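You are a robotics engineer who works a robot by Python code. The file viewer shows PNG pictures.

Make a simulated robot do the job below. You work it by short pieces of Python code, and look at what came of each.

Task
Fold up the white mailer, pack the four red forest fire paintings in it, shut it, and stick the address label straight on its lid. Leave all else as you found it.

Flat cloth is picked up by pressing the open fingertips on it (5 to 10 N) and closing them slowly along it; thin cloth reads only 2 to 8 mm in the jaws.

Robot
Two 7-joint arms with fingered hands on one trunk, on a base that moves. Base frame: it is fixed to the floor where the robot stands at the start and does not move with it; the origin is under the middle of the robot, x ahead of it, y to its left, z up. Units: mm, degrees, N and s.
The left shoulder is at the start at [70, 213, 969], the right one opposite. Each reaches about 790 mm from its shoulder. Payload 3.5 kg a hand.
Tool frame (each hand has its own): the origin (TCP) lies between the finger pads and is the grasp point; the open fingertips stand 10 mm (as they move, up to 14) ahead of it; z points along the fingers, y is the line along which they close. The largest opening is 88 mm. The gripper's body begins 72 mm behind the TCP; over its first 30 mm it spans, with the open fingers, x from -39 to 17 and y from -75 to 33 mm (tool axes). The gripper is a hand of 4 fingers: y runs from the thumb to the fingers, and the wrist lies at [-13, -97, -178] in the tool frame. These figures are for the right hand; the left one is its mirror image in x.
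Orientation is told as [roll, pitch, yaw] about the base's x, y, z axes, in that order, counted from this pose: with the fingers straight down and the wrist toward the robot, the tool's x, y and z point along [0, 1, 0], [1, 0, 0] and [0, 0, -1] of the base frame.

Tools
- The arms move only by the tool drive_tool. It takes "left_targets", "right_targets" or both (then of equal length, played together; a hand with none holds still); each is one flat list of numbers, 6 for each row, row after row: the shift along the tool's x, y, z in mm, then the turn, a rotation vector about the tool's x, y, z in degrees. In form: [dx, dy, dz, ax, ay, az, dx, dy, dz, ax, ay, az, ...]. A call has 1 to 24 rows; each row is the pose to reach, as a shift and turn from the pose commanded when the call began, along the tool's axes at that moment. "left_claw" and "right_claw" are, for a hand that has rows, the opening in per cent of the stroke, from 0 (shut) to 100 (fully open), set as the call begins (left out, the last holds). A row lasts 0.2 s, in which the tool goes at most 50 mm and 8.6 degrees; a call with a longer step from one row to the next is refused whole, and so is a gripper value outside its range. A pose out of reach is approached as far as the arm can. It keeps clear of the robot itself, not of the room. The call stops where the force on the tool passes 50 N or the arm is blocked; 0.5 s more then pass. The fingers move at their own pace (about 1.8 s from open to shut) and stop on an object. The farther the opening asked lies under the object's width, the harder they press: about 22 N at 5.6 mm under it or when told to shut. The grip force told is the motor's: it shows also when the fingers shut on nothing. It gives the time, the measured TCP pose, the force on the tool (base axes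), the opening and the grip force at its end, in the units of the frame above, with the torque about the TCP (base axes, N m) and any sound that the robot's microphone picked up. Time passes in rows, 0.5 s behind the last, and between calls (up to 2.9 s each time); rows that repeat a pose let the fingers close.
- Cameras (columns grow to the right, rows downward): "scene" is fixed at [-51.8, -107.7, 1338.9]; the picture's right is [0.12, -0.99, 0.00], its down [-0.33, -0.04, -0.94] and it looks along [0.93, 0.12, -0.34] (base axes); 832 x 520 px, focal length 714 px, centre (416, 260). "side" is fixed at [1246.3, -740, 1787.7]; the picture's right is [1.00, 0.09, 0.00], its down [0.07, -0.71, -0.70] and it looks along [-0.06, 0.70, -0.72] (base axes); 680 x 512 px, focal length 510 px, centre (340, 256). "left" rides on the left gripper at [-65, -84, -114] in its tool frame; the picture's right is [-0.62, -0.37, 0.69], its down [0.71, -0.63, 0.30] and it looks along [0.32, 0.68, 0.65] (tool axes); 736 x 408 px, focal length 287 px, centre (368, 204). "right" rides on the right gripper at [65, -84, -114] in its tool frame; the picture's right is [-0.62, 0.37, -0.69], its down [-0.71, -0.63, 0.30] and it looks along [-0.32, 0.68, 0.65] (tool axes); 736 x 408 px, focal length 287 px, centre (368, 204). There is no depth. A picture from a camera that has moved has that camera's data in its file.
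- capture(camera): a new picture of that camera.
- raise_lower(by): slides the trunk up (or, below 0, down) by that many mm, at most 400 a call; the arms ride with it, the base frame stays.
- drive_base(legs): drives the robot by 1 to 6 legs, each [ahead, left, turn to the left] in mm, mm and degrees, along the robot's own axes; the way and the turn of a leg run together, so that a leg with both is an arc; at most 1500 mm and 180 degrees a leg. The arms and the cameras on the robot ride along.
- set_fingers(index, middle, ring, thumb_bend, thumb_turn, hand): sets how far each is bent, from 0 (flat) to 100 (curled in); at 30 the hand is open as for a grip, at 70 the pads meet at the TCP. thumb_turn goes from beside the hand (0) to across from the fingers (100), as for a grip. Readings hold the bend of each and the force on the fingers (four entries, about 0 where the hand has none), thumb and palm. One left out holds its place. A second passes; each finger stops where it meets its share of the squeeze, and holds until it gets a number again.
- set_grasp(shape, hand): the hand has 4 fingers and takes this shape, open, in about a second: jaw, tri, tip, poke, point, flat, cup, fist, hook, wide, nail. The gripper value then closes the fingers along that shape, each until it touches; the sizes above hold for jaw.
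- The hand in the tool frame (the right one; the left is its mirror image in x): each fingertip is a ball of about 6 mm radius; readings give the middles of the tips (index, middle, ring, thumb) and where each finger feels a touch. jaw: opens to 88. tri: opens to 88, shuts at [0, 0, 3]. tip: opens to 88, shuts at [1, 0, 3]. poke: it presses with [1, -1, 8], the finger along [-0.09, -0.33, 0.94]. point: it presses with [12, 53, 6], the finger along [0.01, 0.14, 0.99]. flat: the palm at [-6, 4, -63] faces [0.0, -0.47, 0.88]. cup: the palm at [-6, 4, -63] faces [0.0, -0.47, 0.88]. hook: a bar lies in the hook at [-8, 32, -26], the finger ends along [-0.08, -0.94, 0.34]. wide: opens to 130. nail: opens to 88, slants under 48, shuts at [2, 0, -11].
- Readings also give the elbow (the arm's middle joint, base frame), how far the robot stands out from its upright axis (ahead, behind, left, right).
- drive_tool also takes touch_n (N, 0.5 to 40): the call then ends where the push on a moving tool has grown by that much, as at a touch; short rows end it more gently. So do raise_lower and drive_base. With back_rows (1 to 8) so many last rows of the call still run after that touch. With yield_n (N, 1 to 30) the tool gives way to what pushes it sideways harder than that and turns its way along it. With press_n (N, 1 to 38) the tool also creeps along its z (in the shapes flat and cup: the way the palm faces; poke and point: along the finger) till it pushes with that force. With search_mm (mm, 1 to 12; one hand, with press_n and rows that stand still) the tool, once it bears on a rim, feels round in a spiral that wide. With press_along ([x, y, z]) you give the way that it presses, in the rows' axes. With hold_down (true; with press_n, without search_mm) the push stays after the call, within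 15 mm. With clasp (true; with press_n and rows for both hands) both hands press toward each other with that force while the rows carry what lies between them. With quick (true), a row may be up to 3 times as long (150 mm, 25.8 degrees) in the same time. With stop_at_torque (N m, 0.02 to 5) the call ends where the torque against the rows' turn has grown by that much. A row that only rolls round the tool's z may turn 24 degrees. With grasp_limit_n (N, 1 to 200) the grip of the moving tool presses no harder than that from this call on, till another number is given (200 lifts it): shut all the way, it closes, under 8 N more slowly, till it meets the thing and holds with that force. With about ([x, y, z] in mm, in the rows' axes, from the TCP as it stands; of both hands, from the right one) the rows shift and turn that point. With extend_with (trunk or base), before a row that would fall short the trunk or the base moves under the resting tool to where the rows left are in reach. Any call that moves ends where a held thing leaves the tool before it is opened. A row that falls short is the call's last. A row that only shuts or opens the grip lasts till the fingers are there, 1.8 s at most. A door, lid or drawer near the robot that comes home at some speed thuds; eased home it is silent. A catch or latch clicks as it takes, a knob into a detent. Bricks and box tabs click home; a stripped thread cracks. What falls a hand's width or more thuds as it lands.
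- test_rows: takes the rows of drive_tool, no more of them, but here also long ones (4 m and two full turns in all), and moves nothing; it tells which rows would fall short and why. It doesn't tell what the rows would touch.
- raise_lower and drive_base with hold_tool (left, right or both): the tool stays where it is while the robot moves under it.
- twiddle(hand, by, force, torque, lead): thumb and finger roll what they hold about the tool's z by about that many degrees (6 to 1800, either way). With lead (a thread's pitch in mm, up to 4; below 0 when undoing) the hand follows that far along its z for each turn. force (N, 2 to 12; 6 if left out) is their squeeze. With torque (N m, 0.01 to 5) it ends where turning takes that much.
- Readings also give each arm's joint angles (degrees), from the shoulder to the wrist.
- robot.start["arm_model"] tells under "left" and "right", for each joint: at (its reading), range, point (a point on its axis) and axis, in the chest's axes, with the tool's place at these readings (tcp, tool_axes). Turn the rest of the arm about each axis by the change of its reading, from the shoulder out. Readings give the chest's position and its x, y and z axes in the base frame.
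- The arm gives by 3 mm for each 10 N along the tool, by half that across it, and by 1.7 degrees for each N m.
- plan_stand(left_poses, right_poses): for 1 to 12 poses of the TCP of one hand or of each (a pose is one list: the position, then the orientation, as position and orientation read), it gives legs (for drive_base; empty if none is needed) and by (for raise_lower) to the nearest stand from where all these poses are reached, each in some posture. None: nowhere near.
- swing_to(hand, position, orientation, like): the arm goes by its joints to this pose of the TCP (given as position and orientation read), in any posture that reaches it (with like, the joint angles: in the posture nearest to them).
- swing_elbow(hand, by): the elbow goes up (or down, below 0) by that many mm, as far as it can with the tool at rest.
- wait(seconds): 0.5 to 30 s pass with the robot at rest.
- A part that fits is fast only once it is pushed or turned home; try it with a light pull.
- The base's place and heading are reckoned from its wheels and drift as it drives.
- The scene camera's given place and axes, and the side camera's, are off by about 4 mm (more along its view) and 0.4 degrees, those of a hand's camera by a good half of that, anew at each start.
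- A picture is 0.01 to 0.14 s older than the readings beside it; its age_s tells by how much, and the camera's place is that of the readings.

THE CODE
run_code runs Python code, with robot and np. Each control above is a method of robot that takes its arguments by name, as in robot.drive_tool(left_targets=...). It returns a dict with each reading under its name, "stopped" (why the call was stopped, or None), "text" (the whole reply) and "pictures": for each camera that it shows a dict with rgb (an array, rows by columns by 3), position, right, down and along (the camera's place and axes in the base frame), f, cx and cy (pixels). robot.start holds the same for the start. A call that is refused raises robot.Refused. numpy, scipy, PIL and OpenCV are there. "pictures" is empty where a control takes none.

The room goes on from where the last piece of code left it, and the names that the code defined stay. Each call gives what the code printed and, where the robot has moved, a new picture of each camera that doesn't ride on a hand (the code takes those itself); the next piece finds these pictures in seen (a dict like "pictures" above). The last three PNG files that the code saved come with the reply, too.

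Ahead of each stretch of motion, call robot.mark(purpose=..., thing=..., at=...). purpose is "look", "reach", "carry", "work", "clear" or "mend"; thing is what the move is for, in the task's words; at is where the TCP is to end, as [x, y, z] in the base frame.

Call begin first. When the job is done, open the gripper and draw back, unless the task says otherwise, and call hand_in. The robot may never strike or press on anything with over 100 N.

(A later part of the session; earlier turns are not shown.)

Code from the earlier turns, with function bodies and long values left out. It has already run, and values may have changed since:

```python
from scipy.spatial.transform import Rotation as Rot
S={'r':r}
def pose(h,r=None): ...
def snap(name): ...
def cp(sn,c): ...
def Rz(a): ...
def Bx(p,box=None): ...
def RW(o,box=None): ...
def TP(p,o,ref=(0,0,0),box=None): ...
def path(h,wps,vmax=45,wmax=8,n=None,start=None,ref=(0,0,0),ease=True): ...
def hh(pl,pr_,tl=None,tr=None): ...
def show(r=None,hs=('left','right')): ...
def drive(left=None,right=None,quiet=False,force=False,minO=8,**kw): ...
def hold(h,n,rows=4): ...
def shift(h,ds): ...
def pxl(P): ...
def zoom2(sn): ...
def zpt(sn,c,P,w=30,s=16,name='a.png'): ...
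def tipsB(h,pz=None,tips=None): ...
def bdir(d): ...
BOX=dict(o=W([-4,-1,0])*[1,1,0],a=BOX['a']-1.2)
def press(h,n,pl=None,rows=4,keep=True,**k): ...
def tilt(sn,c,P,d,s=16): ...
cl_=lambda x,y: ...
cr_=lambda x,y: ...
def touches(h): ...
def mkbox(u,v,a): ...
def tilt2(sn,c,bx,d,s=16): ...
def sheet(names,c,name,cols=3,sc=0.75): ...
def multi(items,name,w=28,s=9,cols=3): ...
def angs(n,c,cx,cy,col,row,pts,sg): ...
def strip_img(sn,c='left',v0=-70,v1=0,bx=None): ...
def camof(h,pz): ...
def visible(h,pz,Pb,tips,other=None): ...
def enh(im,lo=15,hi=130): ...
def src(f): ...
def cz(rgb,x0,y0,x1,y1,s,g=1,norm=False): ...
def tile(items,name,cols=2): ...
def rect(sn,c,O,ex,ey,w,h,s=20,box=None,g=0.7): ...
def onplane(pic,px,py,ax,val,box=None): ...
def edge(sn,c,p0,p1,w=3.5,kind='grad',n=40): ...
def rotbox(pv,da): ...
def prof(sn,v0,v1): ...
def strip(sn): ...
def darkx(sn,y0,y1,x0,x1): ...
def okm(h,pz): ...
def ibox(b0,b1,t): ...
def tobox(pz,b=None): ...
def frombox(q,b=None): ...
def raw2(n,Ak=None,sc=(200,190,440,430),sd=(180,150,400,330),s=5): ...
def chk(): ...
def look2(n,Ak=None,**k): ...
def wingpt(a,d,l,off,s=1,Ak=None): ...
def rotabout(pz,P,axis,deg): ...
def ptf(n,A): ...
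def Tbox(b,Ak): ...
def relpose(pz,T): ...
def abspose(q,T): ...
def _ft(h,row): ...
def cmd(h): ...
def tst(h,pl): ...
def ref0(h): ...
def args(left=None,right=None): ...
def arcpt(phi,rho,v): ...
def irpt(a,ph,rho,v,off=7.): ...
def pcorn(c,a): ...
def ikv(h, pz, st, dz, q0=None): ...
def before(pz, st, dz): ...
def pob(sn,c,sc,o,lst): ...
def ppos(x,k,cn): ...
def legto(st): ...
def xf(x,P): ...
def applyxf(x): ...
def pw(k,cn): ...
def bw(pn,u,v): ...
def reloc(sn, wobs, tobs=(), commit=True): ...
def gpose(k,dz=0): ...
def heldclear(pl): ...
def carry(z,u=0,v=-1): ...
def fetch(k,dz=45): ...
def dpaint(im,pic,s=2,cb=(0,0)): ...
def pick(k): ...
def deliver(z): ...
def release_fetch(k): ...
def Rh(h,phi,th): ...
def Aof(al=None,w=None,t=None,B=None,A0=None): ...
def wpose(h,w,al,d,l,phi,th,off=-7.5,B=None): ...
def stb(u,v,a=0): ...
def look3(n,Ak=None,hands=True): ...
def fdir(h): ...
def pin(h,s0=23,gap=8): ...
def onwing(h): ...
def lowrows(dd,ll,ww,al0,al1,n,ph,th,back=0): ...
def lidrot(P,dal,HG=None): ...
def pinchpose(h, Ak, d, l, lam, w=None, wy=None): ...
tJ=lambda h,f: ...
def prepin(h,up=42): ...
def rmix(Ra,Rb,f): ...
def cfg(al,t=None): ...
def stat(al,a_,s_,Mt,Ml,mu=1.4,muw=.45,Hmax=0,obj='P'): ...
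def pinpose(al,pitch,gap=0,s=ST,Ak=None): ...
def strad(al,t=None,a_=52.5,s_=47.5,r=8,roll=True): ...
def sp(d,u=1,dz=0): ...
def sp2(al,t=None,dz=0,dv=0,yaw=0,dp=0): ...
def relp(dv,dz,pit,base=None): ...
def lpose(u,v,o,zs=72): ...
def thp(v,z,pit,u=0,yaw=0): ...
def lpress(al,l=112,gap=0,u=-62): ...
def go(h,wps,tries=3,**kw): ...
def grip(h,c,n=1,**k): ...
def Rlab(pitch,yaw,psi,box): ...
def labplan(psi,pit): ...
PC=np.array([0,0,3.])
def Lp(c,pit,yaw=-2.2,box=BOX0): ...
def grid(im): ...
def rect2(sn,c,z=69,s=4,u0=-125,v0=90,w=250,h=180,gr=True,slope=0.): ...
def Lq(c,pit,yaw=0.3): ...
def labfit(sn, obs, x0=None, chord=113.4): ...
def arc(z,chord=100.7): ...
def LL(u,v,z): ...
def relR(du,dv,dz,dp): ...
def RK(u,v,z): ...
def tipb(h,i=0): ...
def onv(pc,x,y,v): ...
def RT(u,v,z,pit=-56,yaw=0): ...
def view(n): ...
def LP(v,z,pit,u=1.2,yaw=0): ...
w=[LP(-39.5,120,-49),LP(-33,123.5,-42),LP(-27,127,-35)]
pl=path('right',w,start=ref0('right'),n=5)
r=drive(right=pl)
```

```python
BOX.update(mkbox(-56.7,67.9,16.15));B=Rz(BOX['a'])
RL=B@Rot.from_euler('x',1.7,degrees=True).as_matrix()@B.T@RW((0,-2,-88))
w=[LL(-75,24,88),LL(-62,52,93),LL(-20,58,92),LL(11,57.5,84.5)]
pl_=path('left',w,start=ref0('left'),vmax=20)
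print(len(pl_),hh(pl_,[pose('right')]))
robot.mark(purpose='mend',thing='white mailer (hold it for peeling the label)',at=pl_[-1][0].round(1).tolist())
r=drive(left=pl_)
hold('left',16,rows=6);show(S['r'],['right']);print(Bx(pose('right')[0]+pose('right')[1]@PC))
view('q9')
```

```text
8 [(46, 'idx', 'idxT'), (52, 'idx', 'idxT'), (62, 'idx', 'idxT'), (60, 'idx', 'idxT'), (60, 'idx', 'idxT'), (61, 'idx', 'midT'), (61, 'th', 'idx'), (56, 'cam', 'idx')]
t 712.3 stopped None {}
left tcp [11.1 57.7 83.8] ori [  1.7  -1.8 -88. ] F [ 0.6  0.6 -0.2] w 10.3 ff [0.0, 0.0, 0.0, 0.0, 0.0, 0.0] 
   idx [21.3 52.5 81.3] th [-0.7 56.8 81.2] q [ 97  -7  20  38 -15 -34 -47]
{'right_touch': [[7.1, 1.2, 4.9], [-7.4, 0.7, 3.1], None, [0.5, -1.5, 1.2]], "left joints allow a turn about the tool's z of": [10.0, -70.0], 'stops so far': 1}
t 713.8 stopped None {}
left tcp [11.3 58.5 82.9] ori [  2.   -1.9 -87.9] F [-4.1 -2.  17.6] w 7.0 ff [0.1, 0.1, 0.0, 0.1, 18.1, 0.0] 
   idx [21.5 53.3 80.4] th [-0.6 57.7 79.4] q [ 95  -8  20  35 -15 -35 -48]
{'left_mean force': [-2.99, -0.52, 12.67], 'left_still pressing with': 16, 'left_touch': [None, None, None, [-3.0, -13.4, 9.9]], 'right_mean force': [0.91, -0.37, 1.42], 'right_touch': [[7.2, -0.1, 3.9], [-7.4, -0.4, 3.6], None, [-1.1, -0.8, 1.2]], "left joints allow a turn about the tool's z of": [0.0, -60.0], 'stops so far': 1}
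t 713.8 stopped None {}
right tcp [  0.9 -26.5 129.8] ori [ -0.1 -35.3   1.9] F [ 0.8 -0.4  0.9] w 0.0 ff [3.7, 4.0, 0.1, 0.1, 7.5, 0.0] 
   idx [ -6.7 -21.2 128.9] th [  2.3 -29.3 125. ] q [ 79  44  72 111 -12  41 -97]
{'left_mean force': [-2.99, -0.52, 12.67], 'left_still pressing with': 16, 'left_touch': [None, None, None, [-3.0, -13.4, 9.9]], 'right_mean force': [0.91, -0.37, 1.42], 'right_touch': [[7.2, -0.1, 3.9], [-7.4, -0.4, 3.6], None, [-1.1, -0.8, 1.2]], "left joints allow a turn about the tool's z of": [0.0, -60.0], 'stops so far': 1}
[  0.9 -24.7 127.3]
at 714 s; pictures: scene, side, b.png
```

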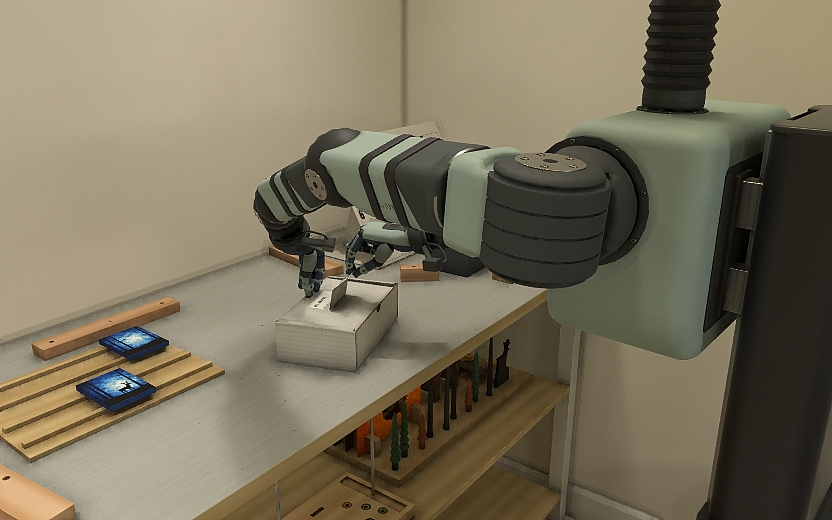

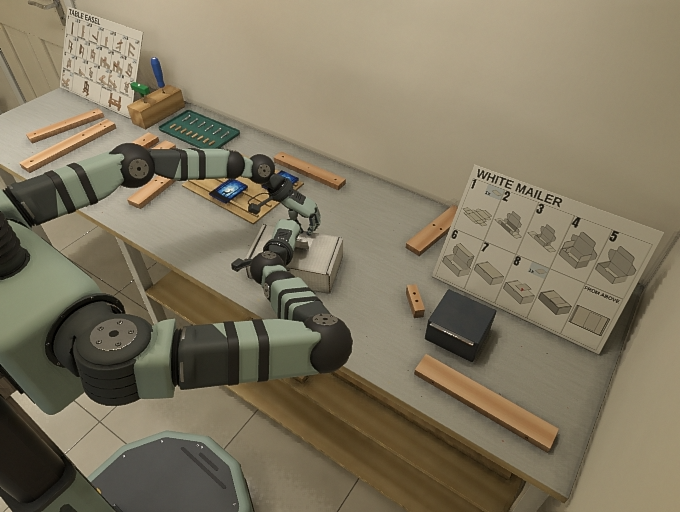

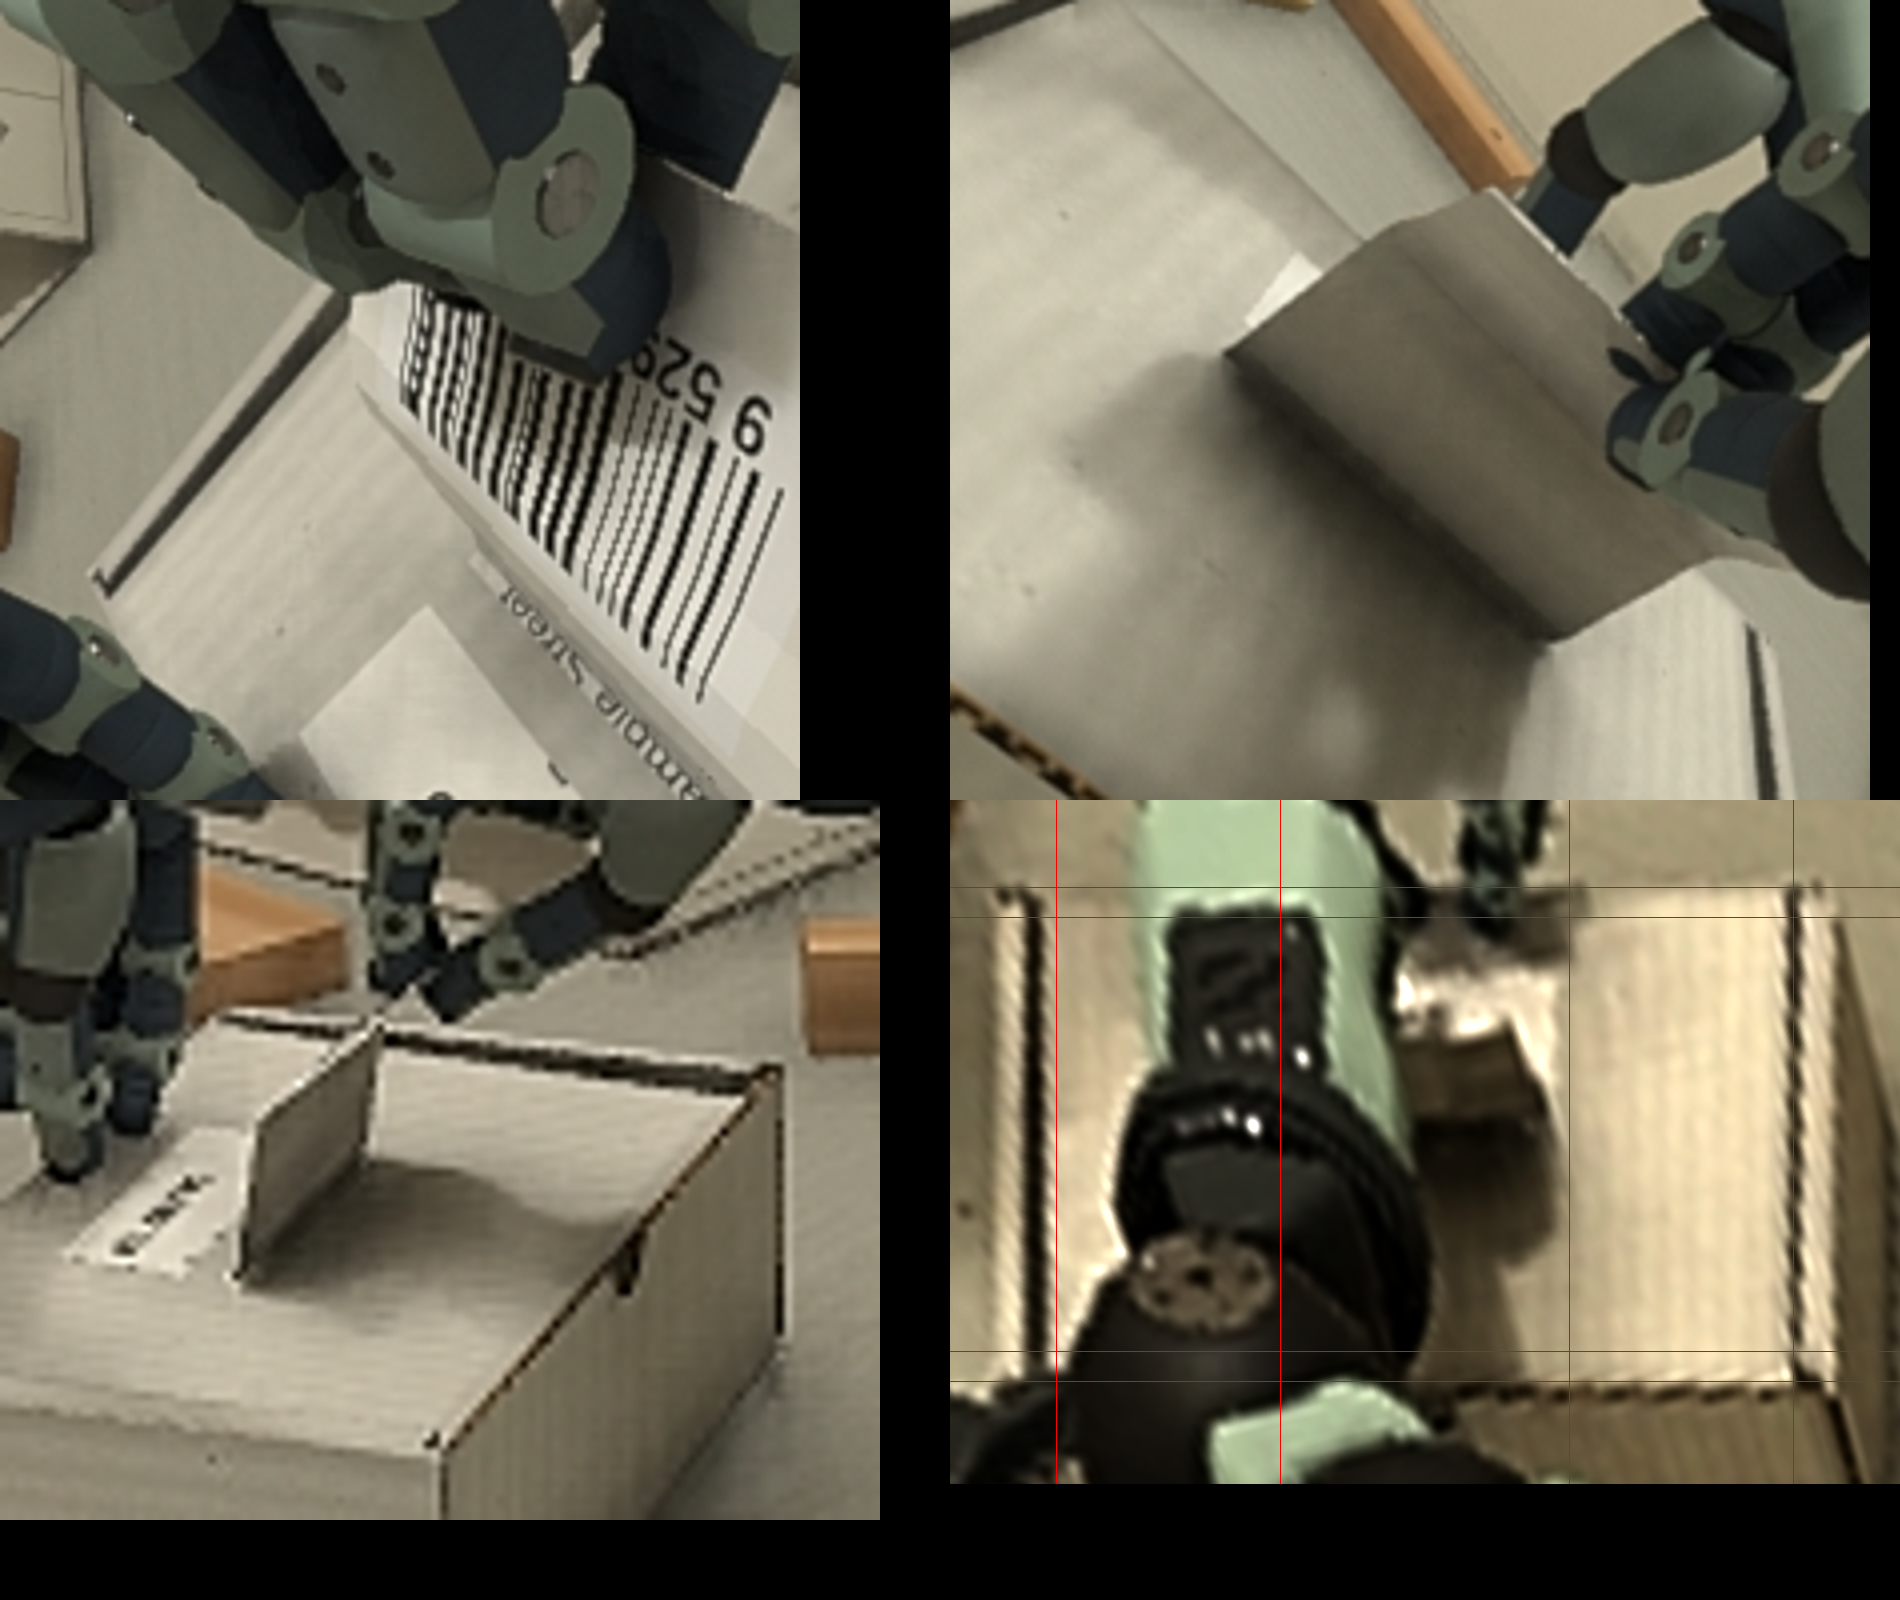

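```python
pl=shift('right',[(0,-.45*1.3*k,.89*1.3*k) for k in range(1,11)])
robot.mark(purpose='mend',thing='address label',at=pl[-1][0].round(1).tolist())
r=drive(right=pl,touch_n=8);print(Bx(pose('right')[0]+pose('right')[1]@PC),r['right_fingertips']);show(r,['left'])
def view(n):
    snap(n);tile([cz(cp(n,'left')['rgb'],300,40,660,400,2),cz(cp(n,'right')['rgb'],170,160,400,360,4),cz(cp(n,'scene')['rgb'],290,250,405,340,8),rect2(n,'side',71.5,s=3.8,slope=.03)],'b.png')
view('r0')
```

```text
t 716.3 stopped None {}
right tcp [  0.7 -33.  141. ] ori [ -0.1 -35.1   1.9] F [1.2 0.1 0.2] w 0.0 ff [3.5, 3.3, 0.0, 0.0, 6.6, 0.0] 
   idx [ -6.4 -27.1 141.5] th [  0.8 -35.7 137.6] q [ 80  45  73 113 -10  42 -95]
{'left_still pressing with': 16, 'left_touch': [None, None, None, [-3.3, -12.7, 10.1]], 'right_touch': [[6.8, 1.1, 2.1], [-8.2, 0.7, 2.1], None, [-0.3, -0.2, 1.8]], "right joints allow a turn about the tool's z of": [110.0, -170.0], 'stops so far': 1}
[  0.6 -31.2 138.5] [[6.9, 5.3, 3.0], [-8.3, 5.0, 3.3], [-21.0, -4.3, -54.9], [-0.1, -4.2, 1.2]]
t 716.3 stopped None {}
left tcp [11.9 58.7 82. ] ori [  2.   -1.7 -87.9] F [-3.7 -3.2 14.5] w 11.5 ff [0.1, 0.0, 0.0, 0.0, 14.8, 0.0] 
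   idx [22.1 53.6 79.5] th [ 0.8 57.5 80.7] q [ 95  -8  20  36 -15 -35 -48]
{'left_still pressing with': 16, 'left_touch': [None, None, None, [-3.3, -12.7, 10.1]], 'right_touch': [[6.8, 1.1, 2.1], [-8.2, 0.7, 2.1], None, [-0.3, -0.2, 1.8]], "right joints allow a turn about the tool's z of": [110.0, -170.0], 'stops so far': 1}
at 716 s; pictures: scene, side, b.png
```

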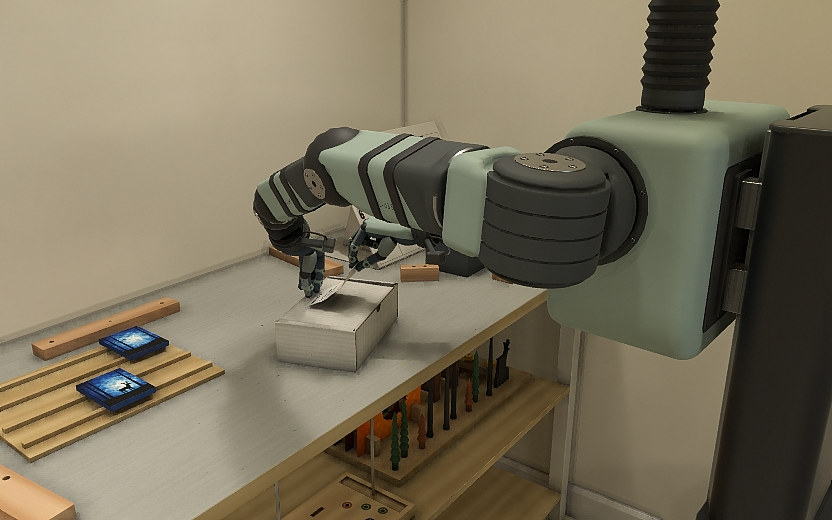

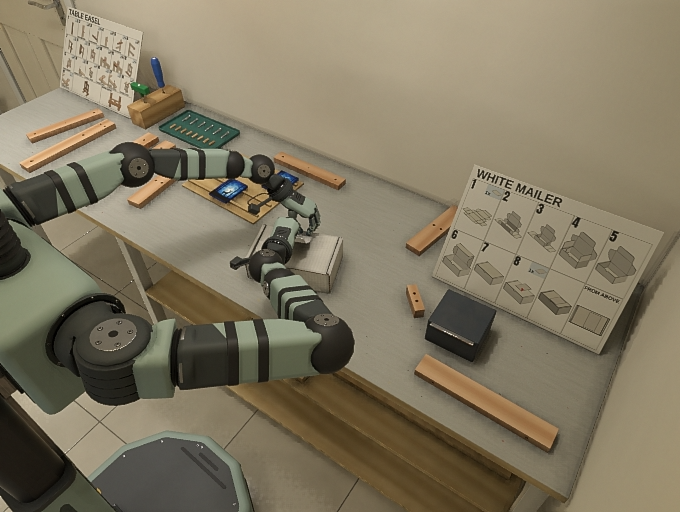

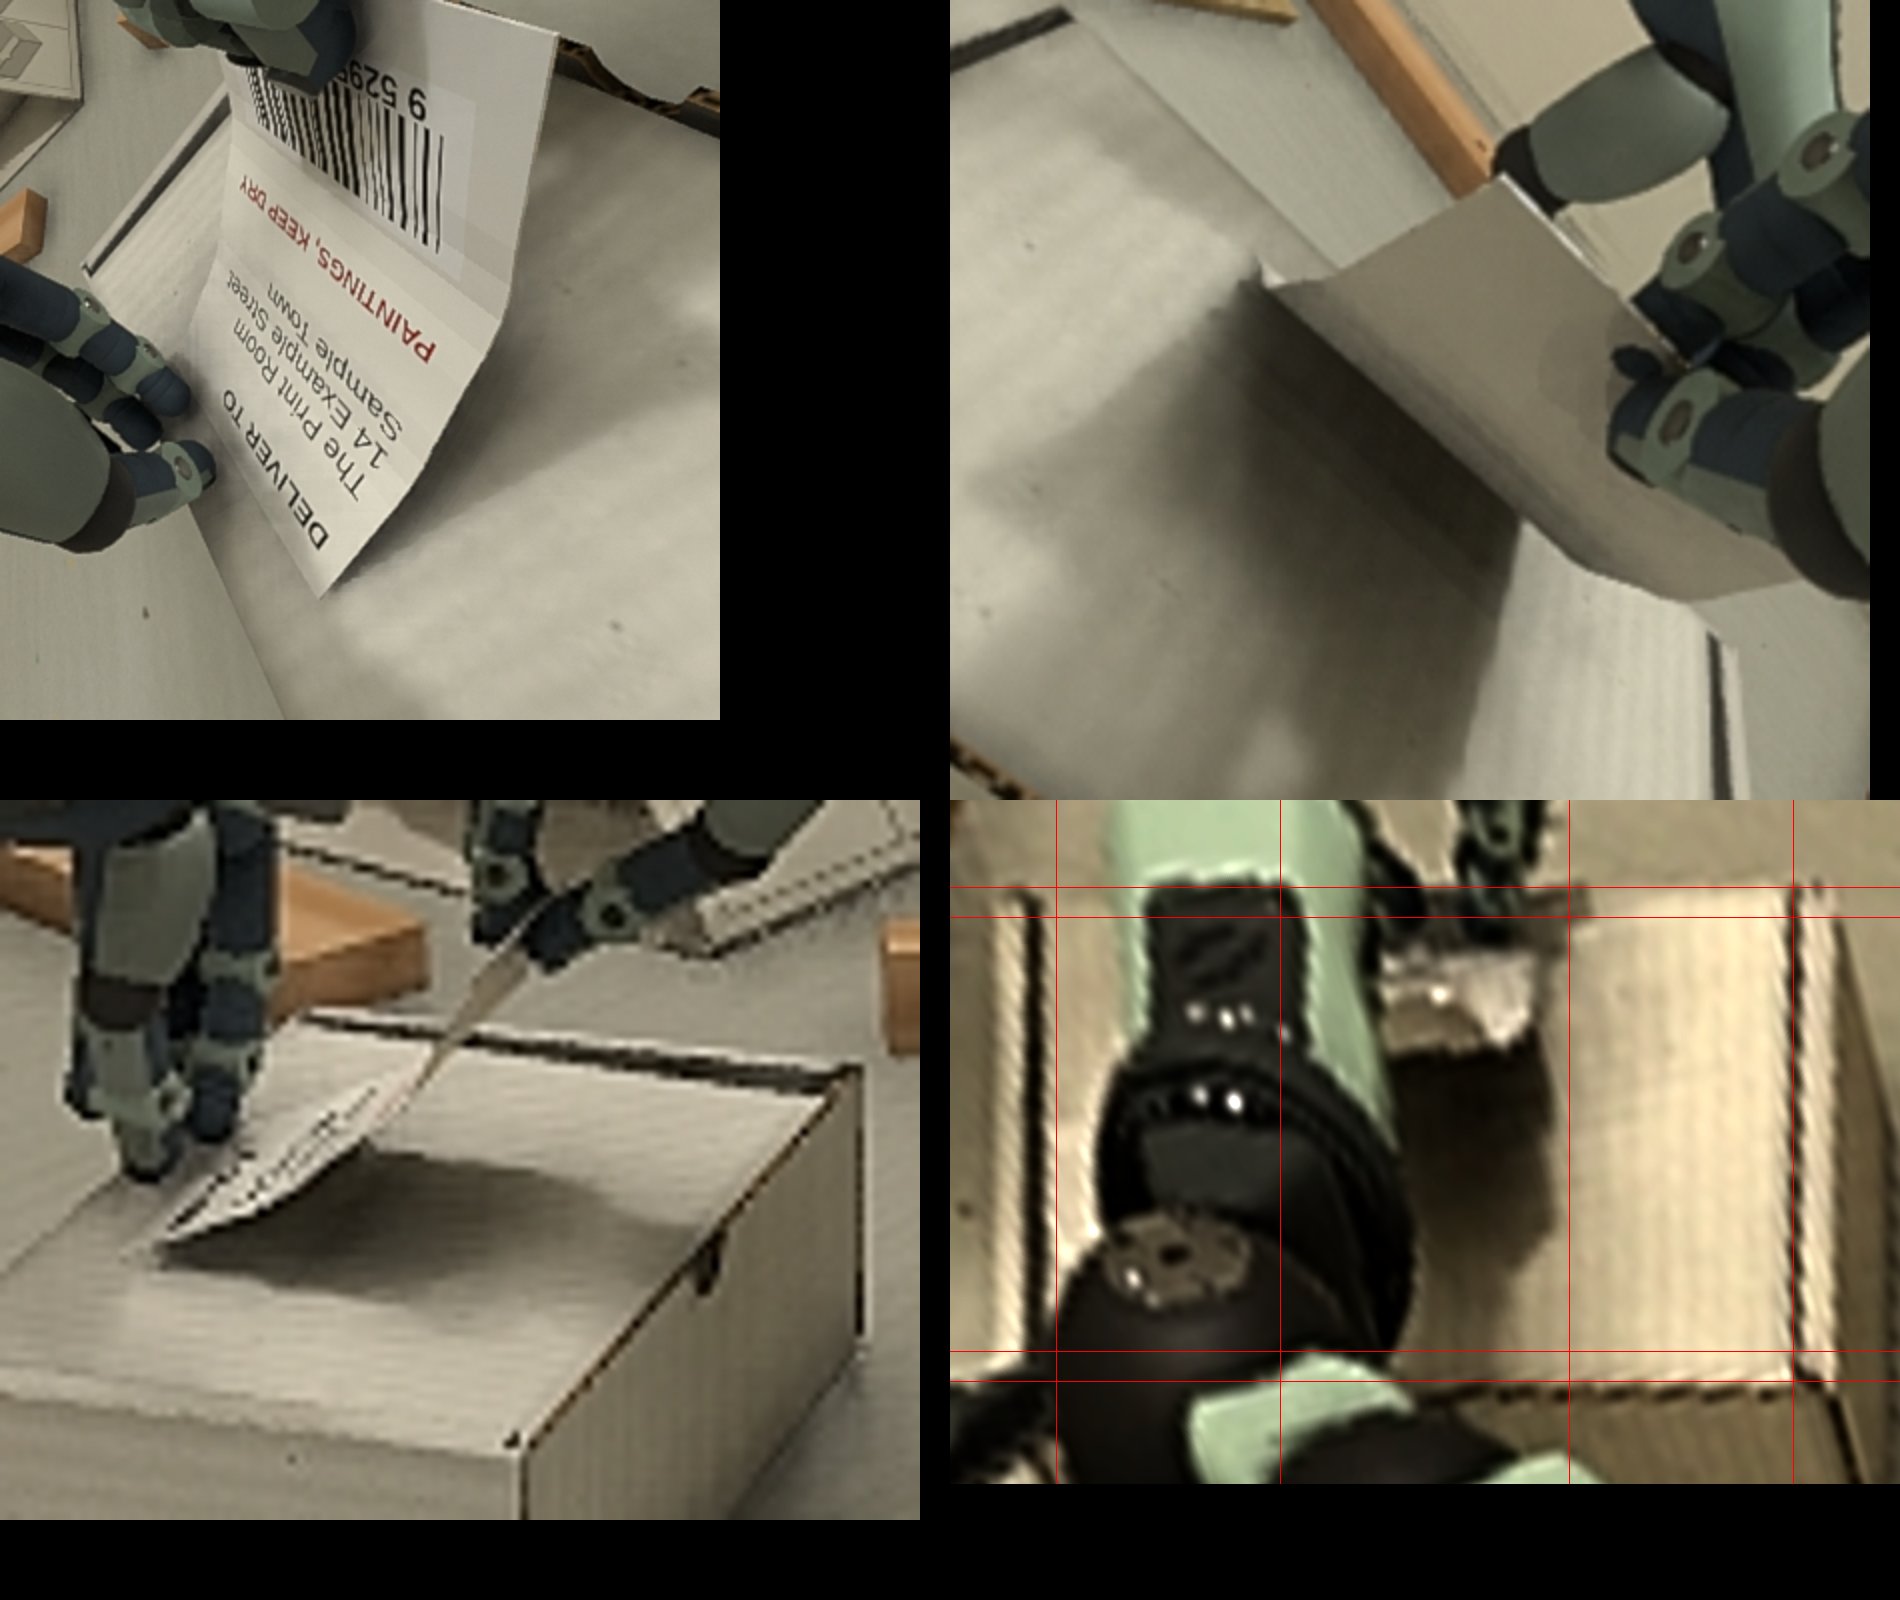

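```python
oL=(0,-34,-88)
w=[LL(11,58,92),TP((-35,56,103),(0,-12,-88)),TP((-78,44,112),oL)]
pl_=path('left',w,start=ref0('left'),n=9)
p_,R_=ref0('right')
mid=(p_+[0,0,7],R_)
pr_=[(p_+[0,0,z],R_) for z in (1,3,5,7)]+path('right',[LP(-29,152,-50,0,0.3),LP(-24,156,-64,0,0.3)],start=mid,n=7)
print(hh(pl_,pr_))
robot.mark(purpose='mend',thing='address label',at=pr_[-1][0].round(1).tolist())
r=drive(left=pl_,right=pr_)
S['r']=robot.set_grasp(shape='poke',hand='left');print(S['r']['left_fingertips'],S['r']['right_fingertips'])
look3('r1')
```

```text
[(55, 'cam', 'idx'), (67, 'th', 'idxT'), (67, 'idx', 'idxT'), (67, 'idx', 'idxT'), (68, 'idx', 'idxT'), (72, 'idx', 'idxT'), (76, 'idx', 'idxT'), (79, 'idx', 'idxT'), (79, 'idx', 'idxT'), (78, 'idx', 'idxT'), (78, 'idx', 'idxT')]
t 719.4 stopped None {}
left tcp [-76.2  42.3 111.6] ori [ -0.2 -33.8 -87.6] F [-0.7 -0.  -0.4] w 9.1 ff [0.0, 0.0, 0.1, 0.1, 0.0, 0.1] 
   idx [-66.3  37.1 114.9] th [-83.3  41.7 104.8] q [101  20  20  74 -47  -8 -66]
right tcp [  1.7 -25.5 156.2] ori [  0.4 -63.9   0.1] F [-0.4  0.5  0.2] w 0.0 ff [3.5, 3.3, 0.0, 0.0, 6.5, 0.0] 
   idx [ -5.2 -20.5 159.6] th [  1.8 -26.2 151.9] q [  63   38   67  102  -64   24 -128]
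{'right_touch': [[6.7, 1.4, 2.0], [-7.3, 1.3, 3.0], None, [-0.4, 0.2, 2.5]], "left joints allow a turn about the tool's z of": [80.0, -170.0], "right joints allow a turn about the tool's z of": [90.0, -160.0], 'stops so far': 1}
[[-2.1, 3.6, 4.3], [8.2, -3.0, -34.5], [21.2, -4.8, -43.1], [-10.2, 1.2, -31.1]] [[7.3, 3.7, 3.3], [-6.8, 5.4, 4.4], [-21.0, -4.3, -54.9], [-0.1, -4.2, 1.2]]
at 721 s; pictures: scene, side, b.png, c.png, a.png
```

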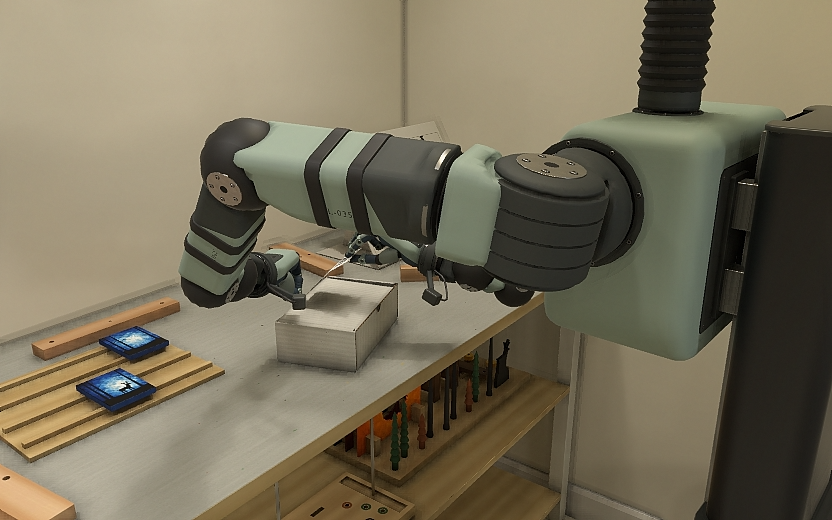

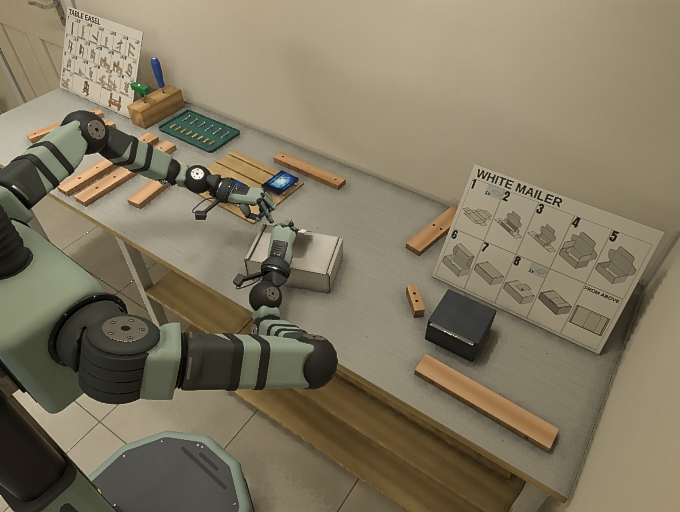

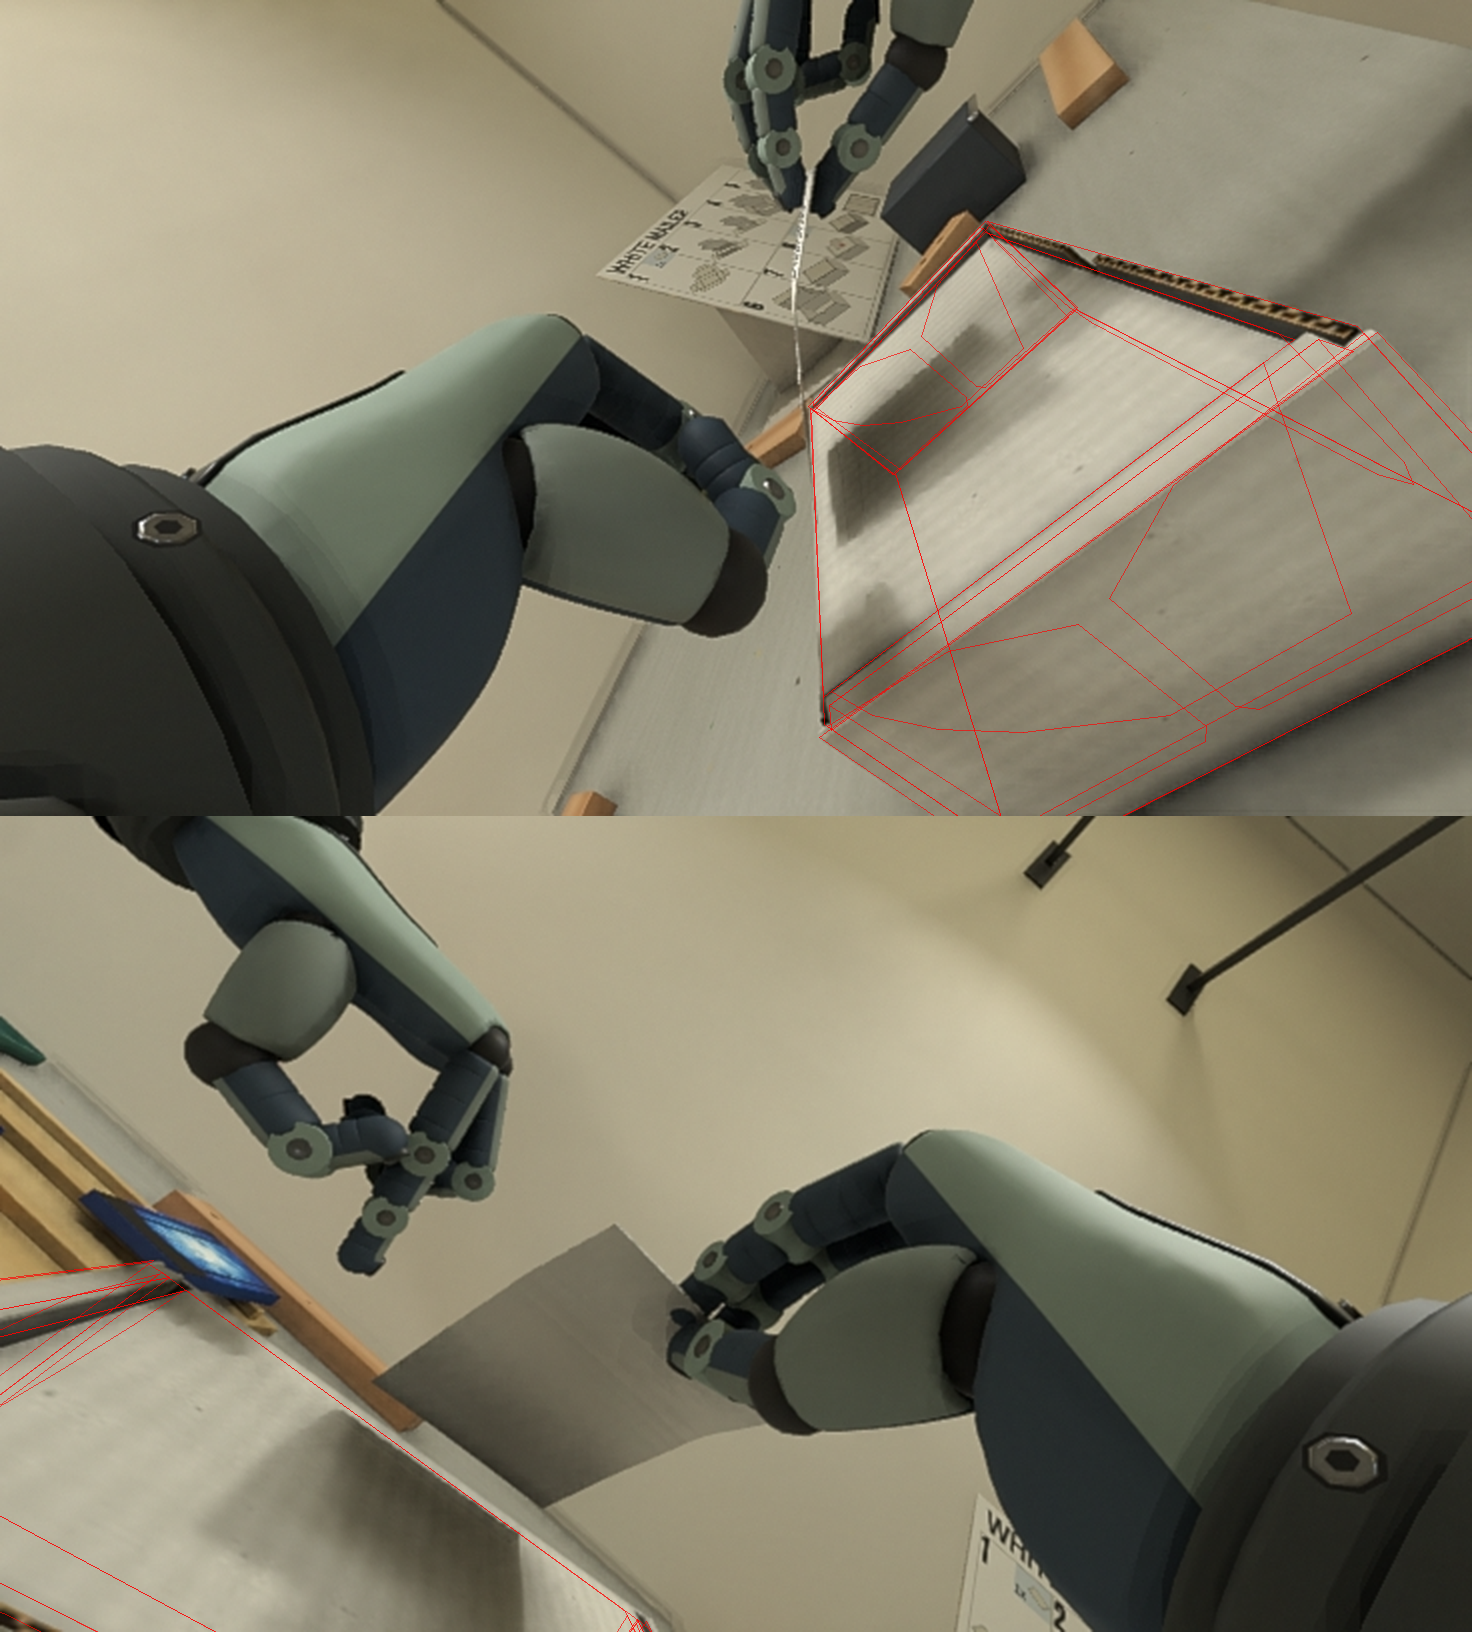

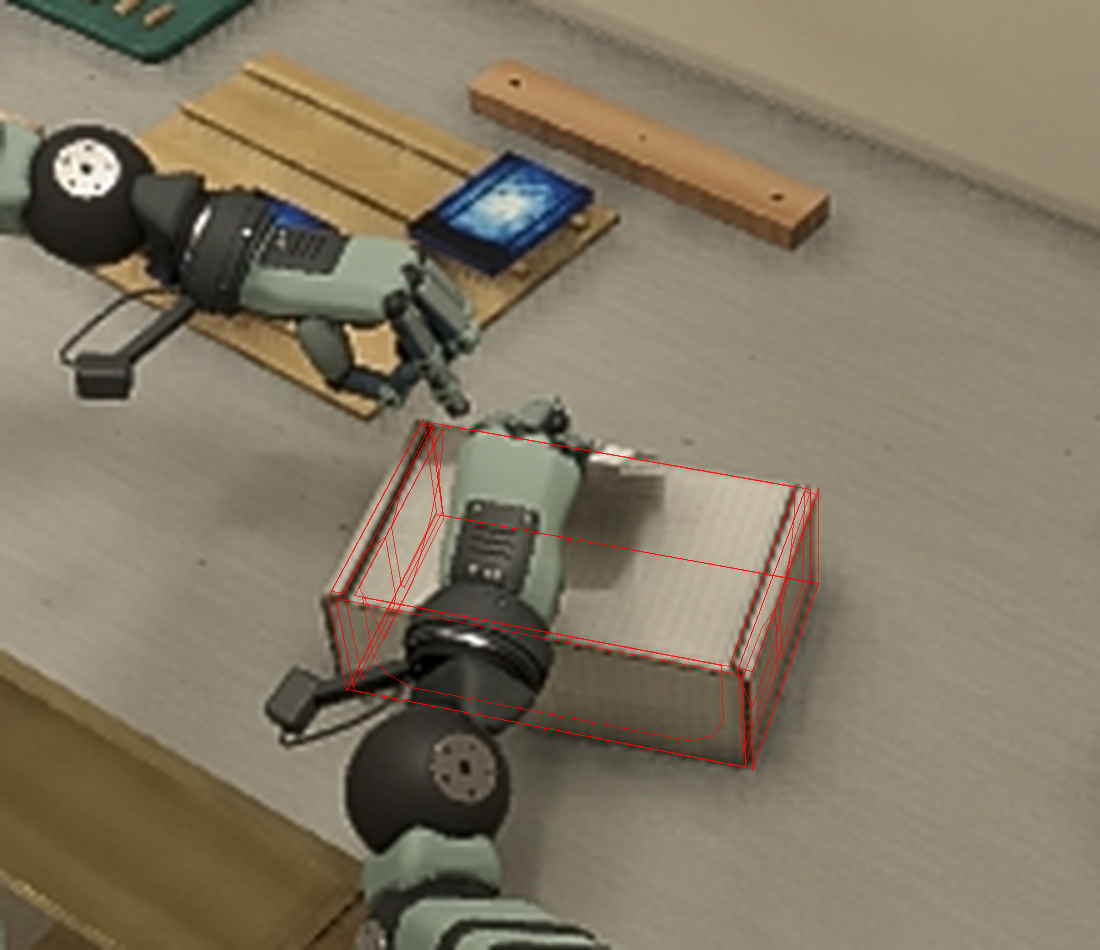

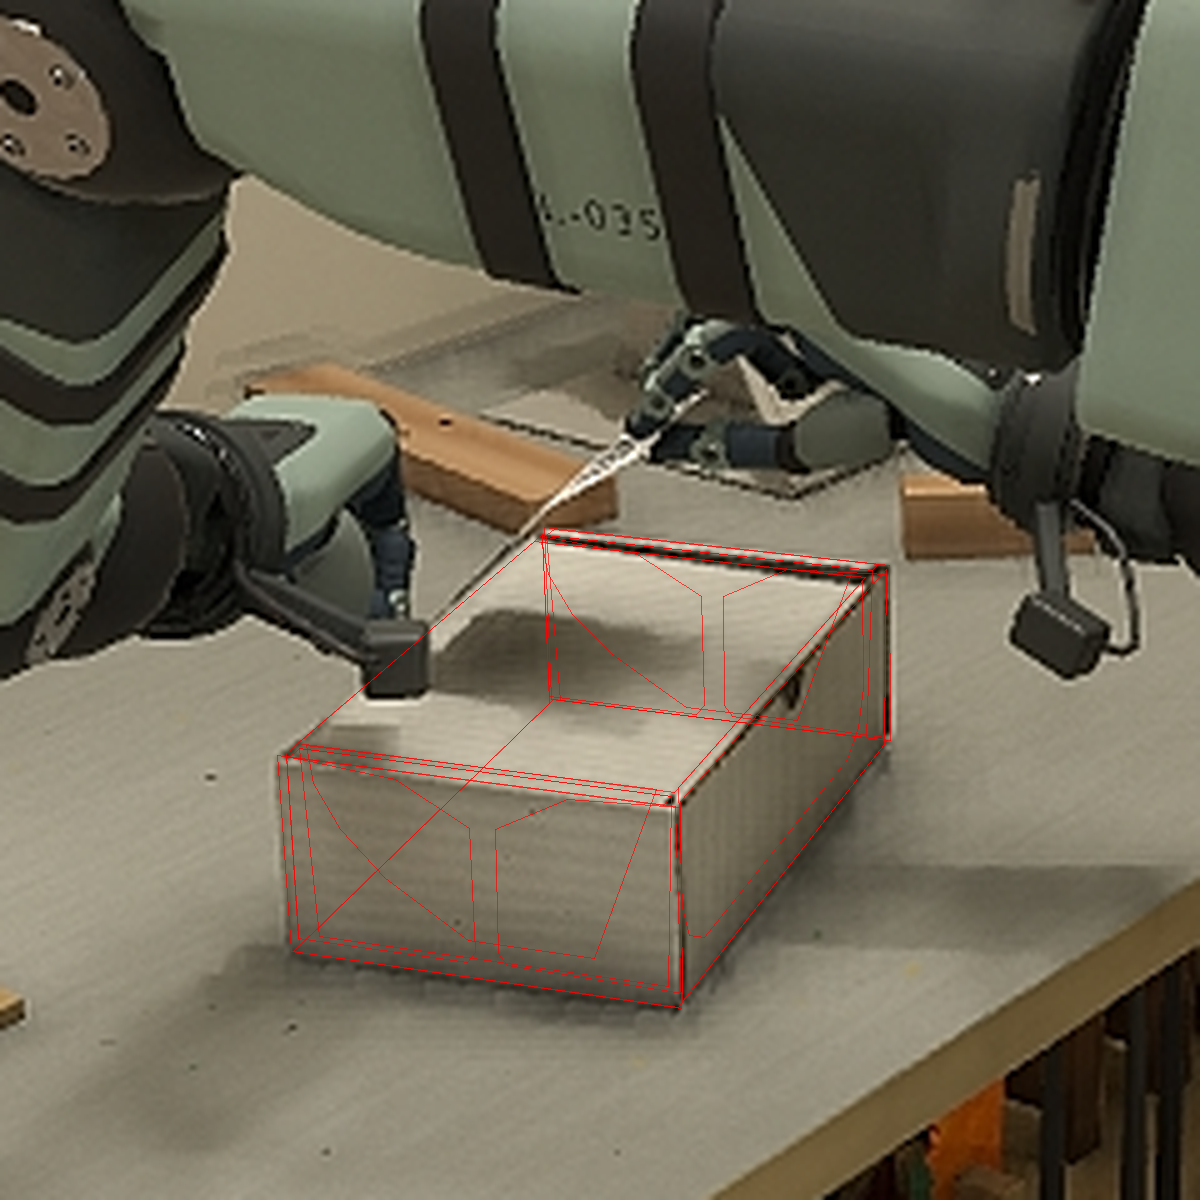

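```python
tile([cz(cp('r1','side')['rgb'],280,218,330,253,18),cz(cp('r1','scene')['rgb'],295,240,375,300,11),cz(cp('r1','left')['rgb'],370,70,450,250,5),cz(cp('r1','right')['rgb'],170,180,390,380,4)],'b.png')
tile([rect2('r1','left',71.5,s=3.8,slope=.03),rect2('r1','right',71.5,s=3.8,slope=.03),rect2('r1','side',71.5,s=3.8,slope=.03),rect2('r1','scene',71.5,s=3.8,slope=.03)],'c.png')
c0=labfit('r1',[('nl','right',307.3,204),('fl','right',186.5,283),('fr','right',272,345.5),('nr','scene',220+712/5,170+388/5)],x0=[0,-29,158,0,0,90,-68])
```

```text
[  0.5 -29.1 159.1   2.5   0.2  85.1 -75.2] [-0.1  0.2 -0.1 -0.4  0.1  0.3  0.1 -0.9  0.1]
{'nl': [-37.4, -30.8, 158.9], 'nr': [38.5, -27.5, 159.2], 'fl': [-40.7, 54.3, 83.7], 'fr': [35.2, 57.6, 84.0]}
at 721 s; pictures: b.png, c.png
```

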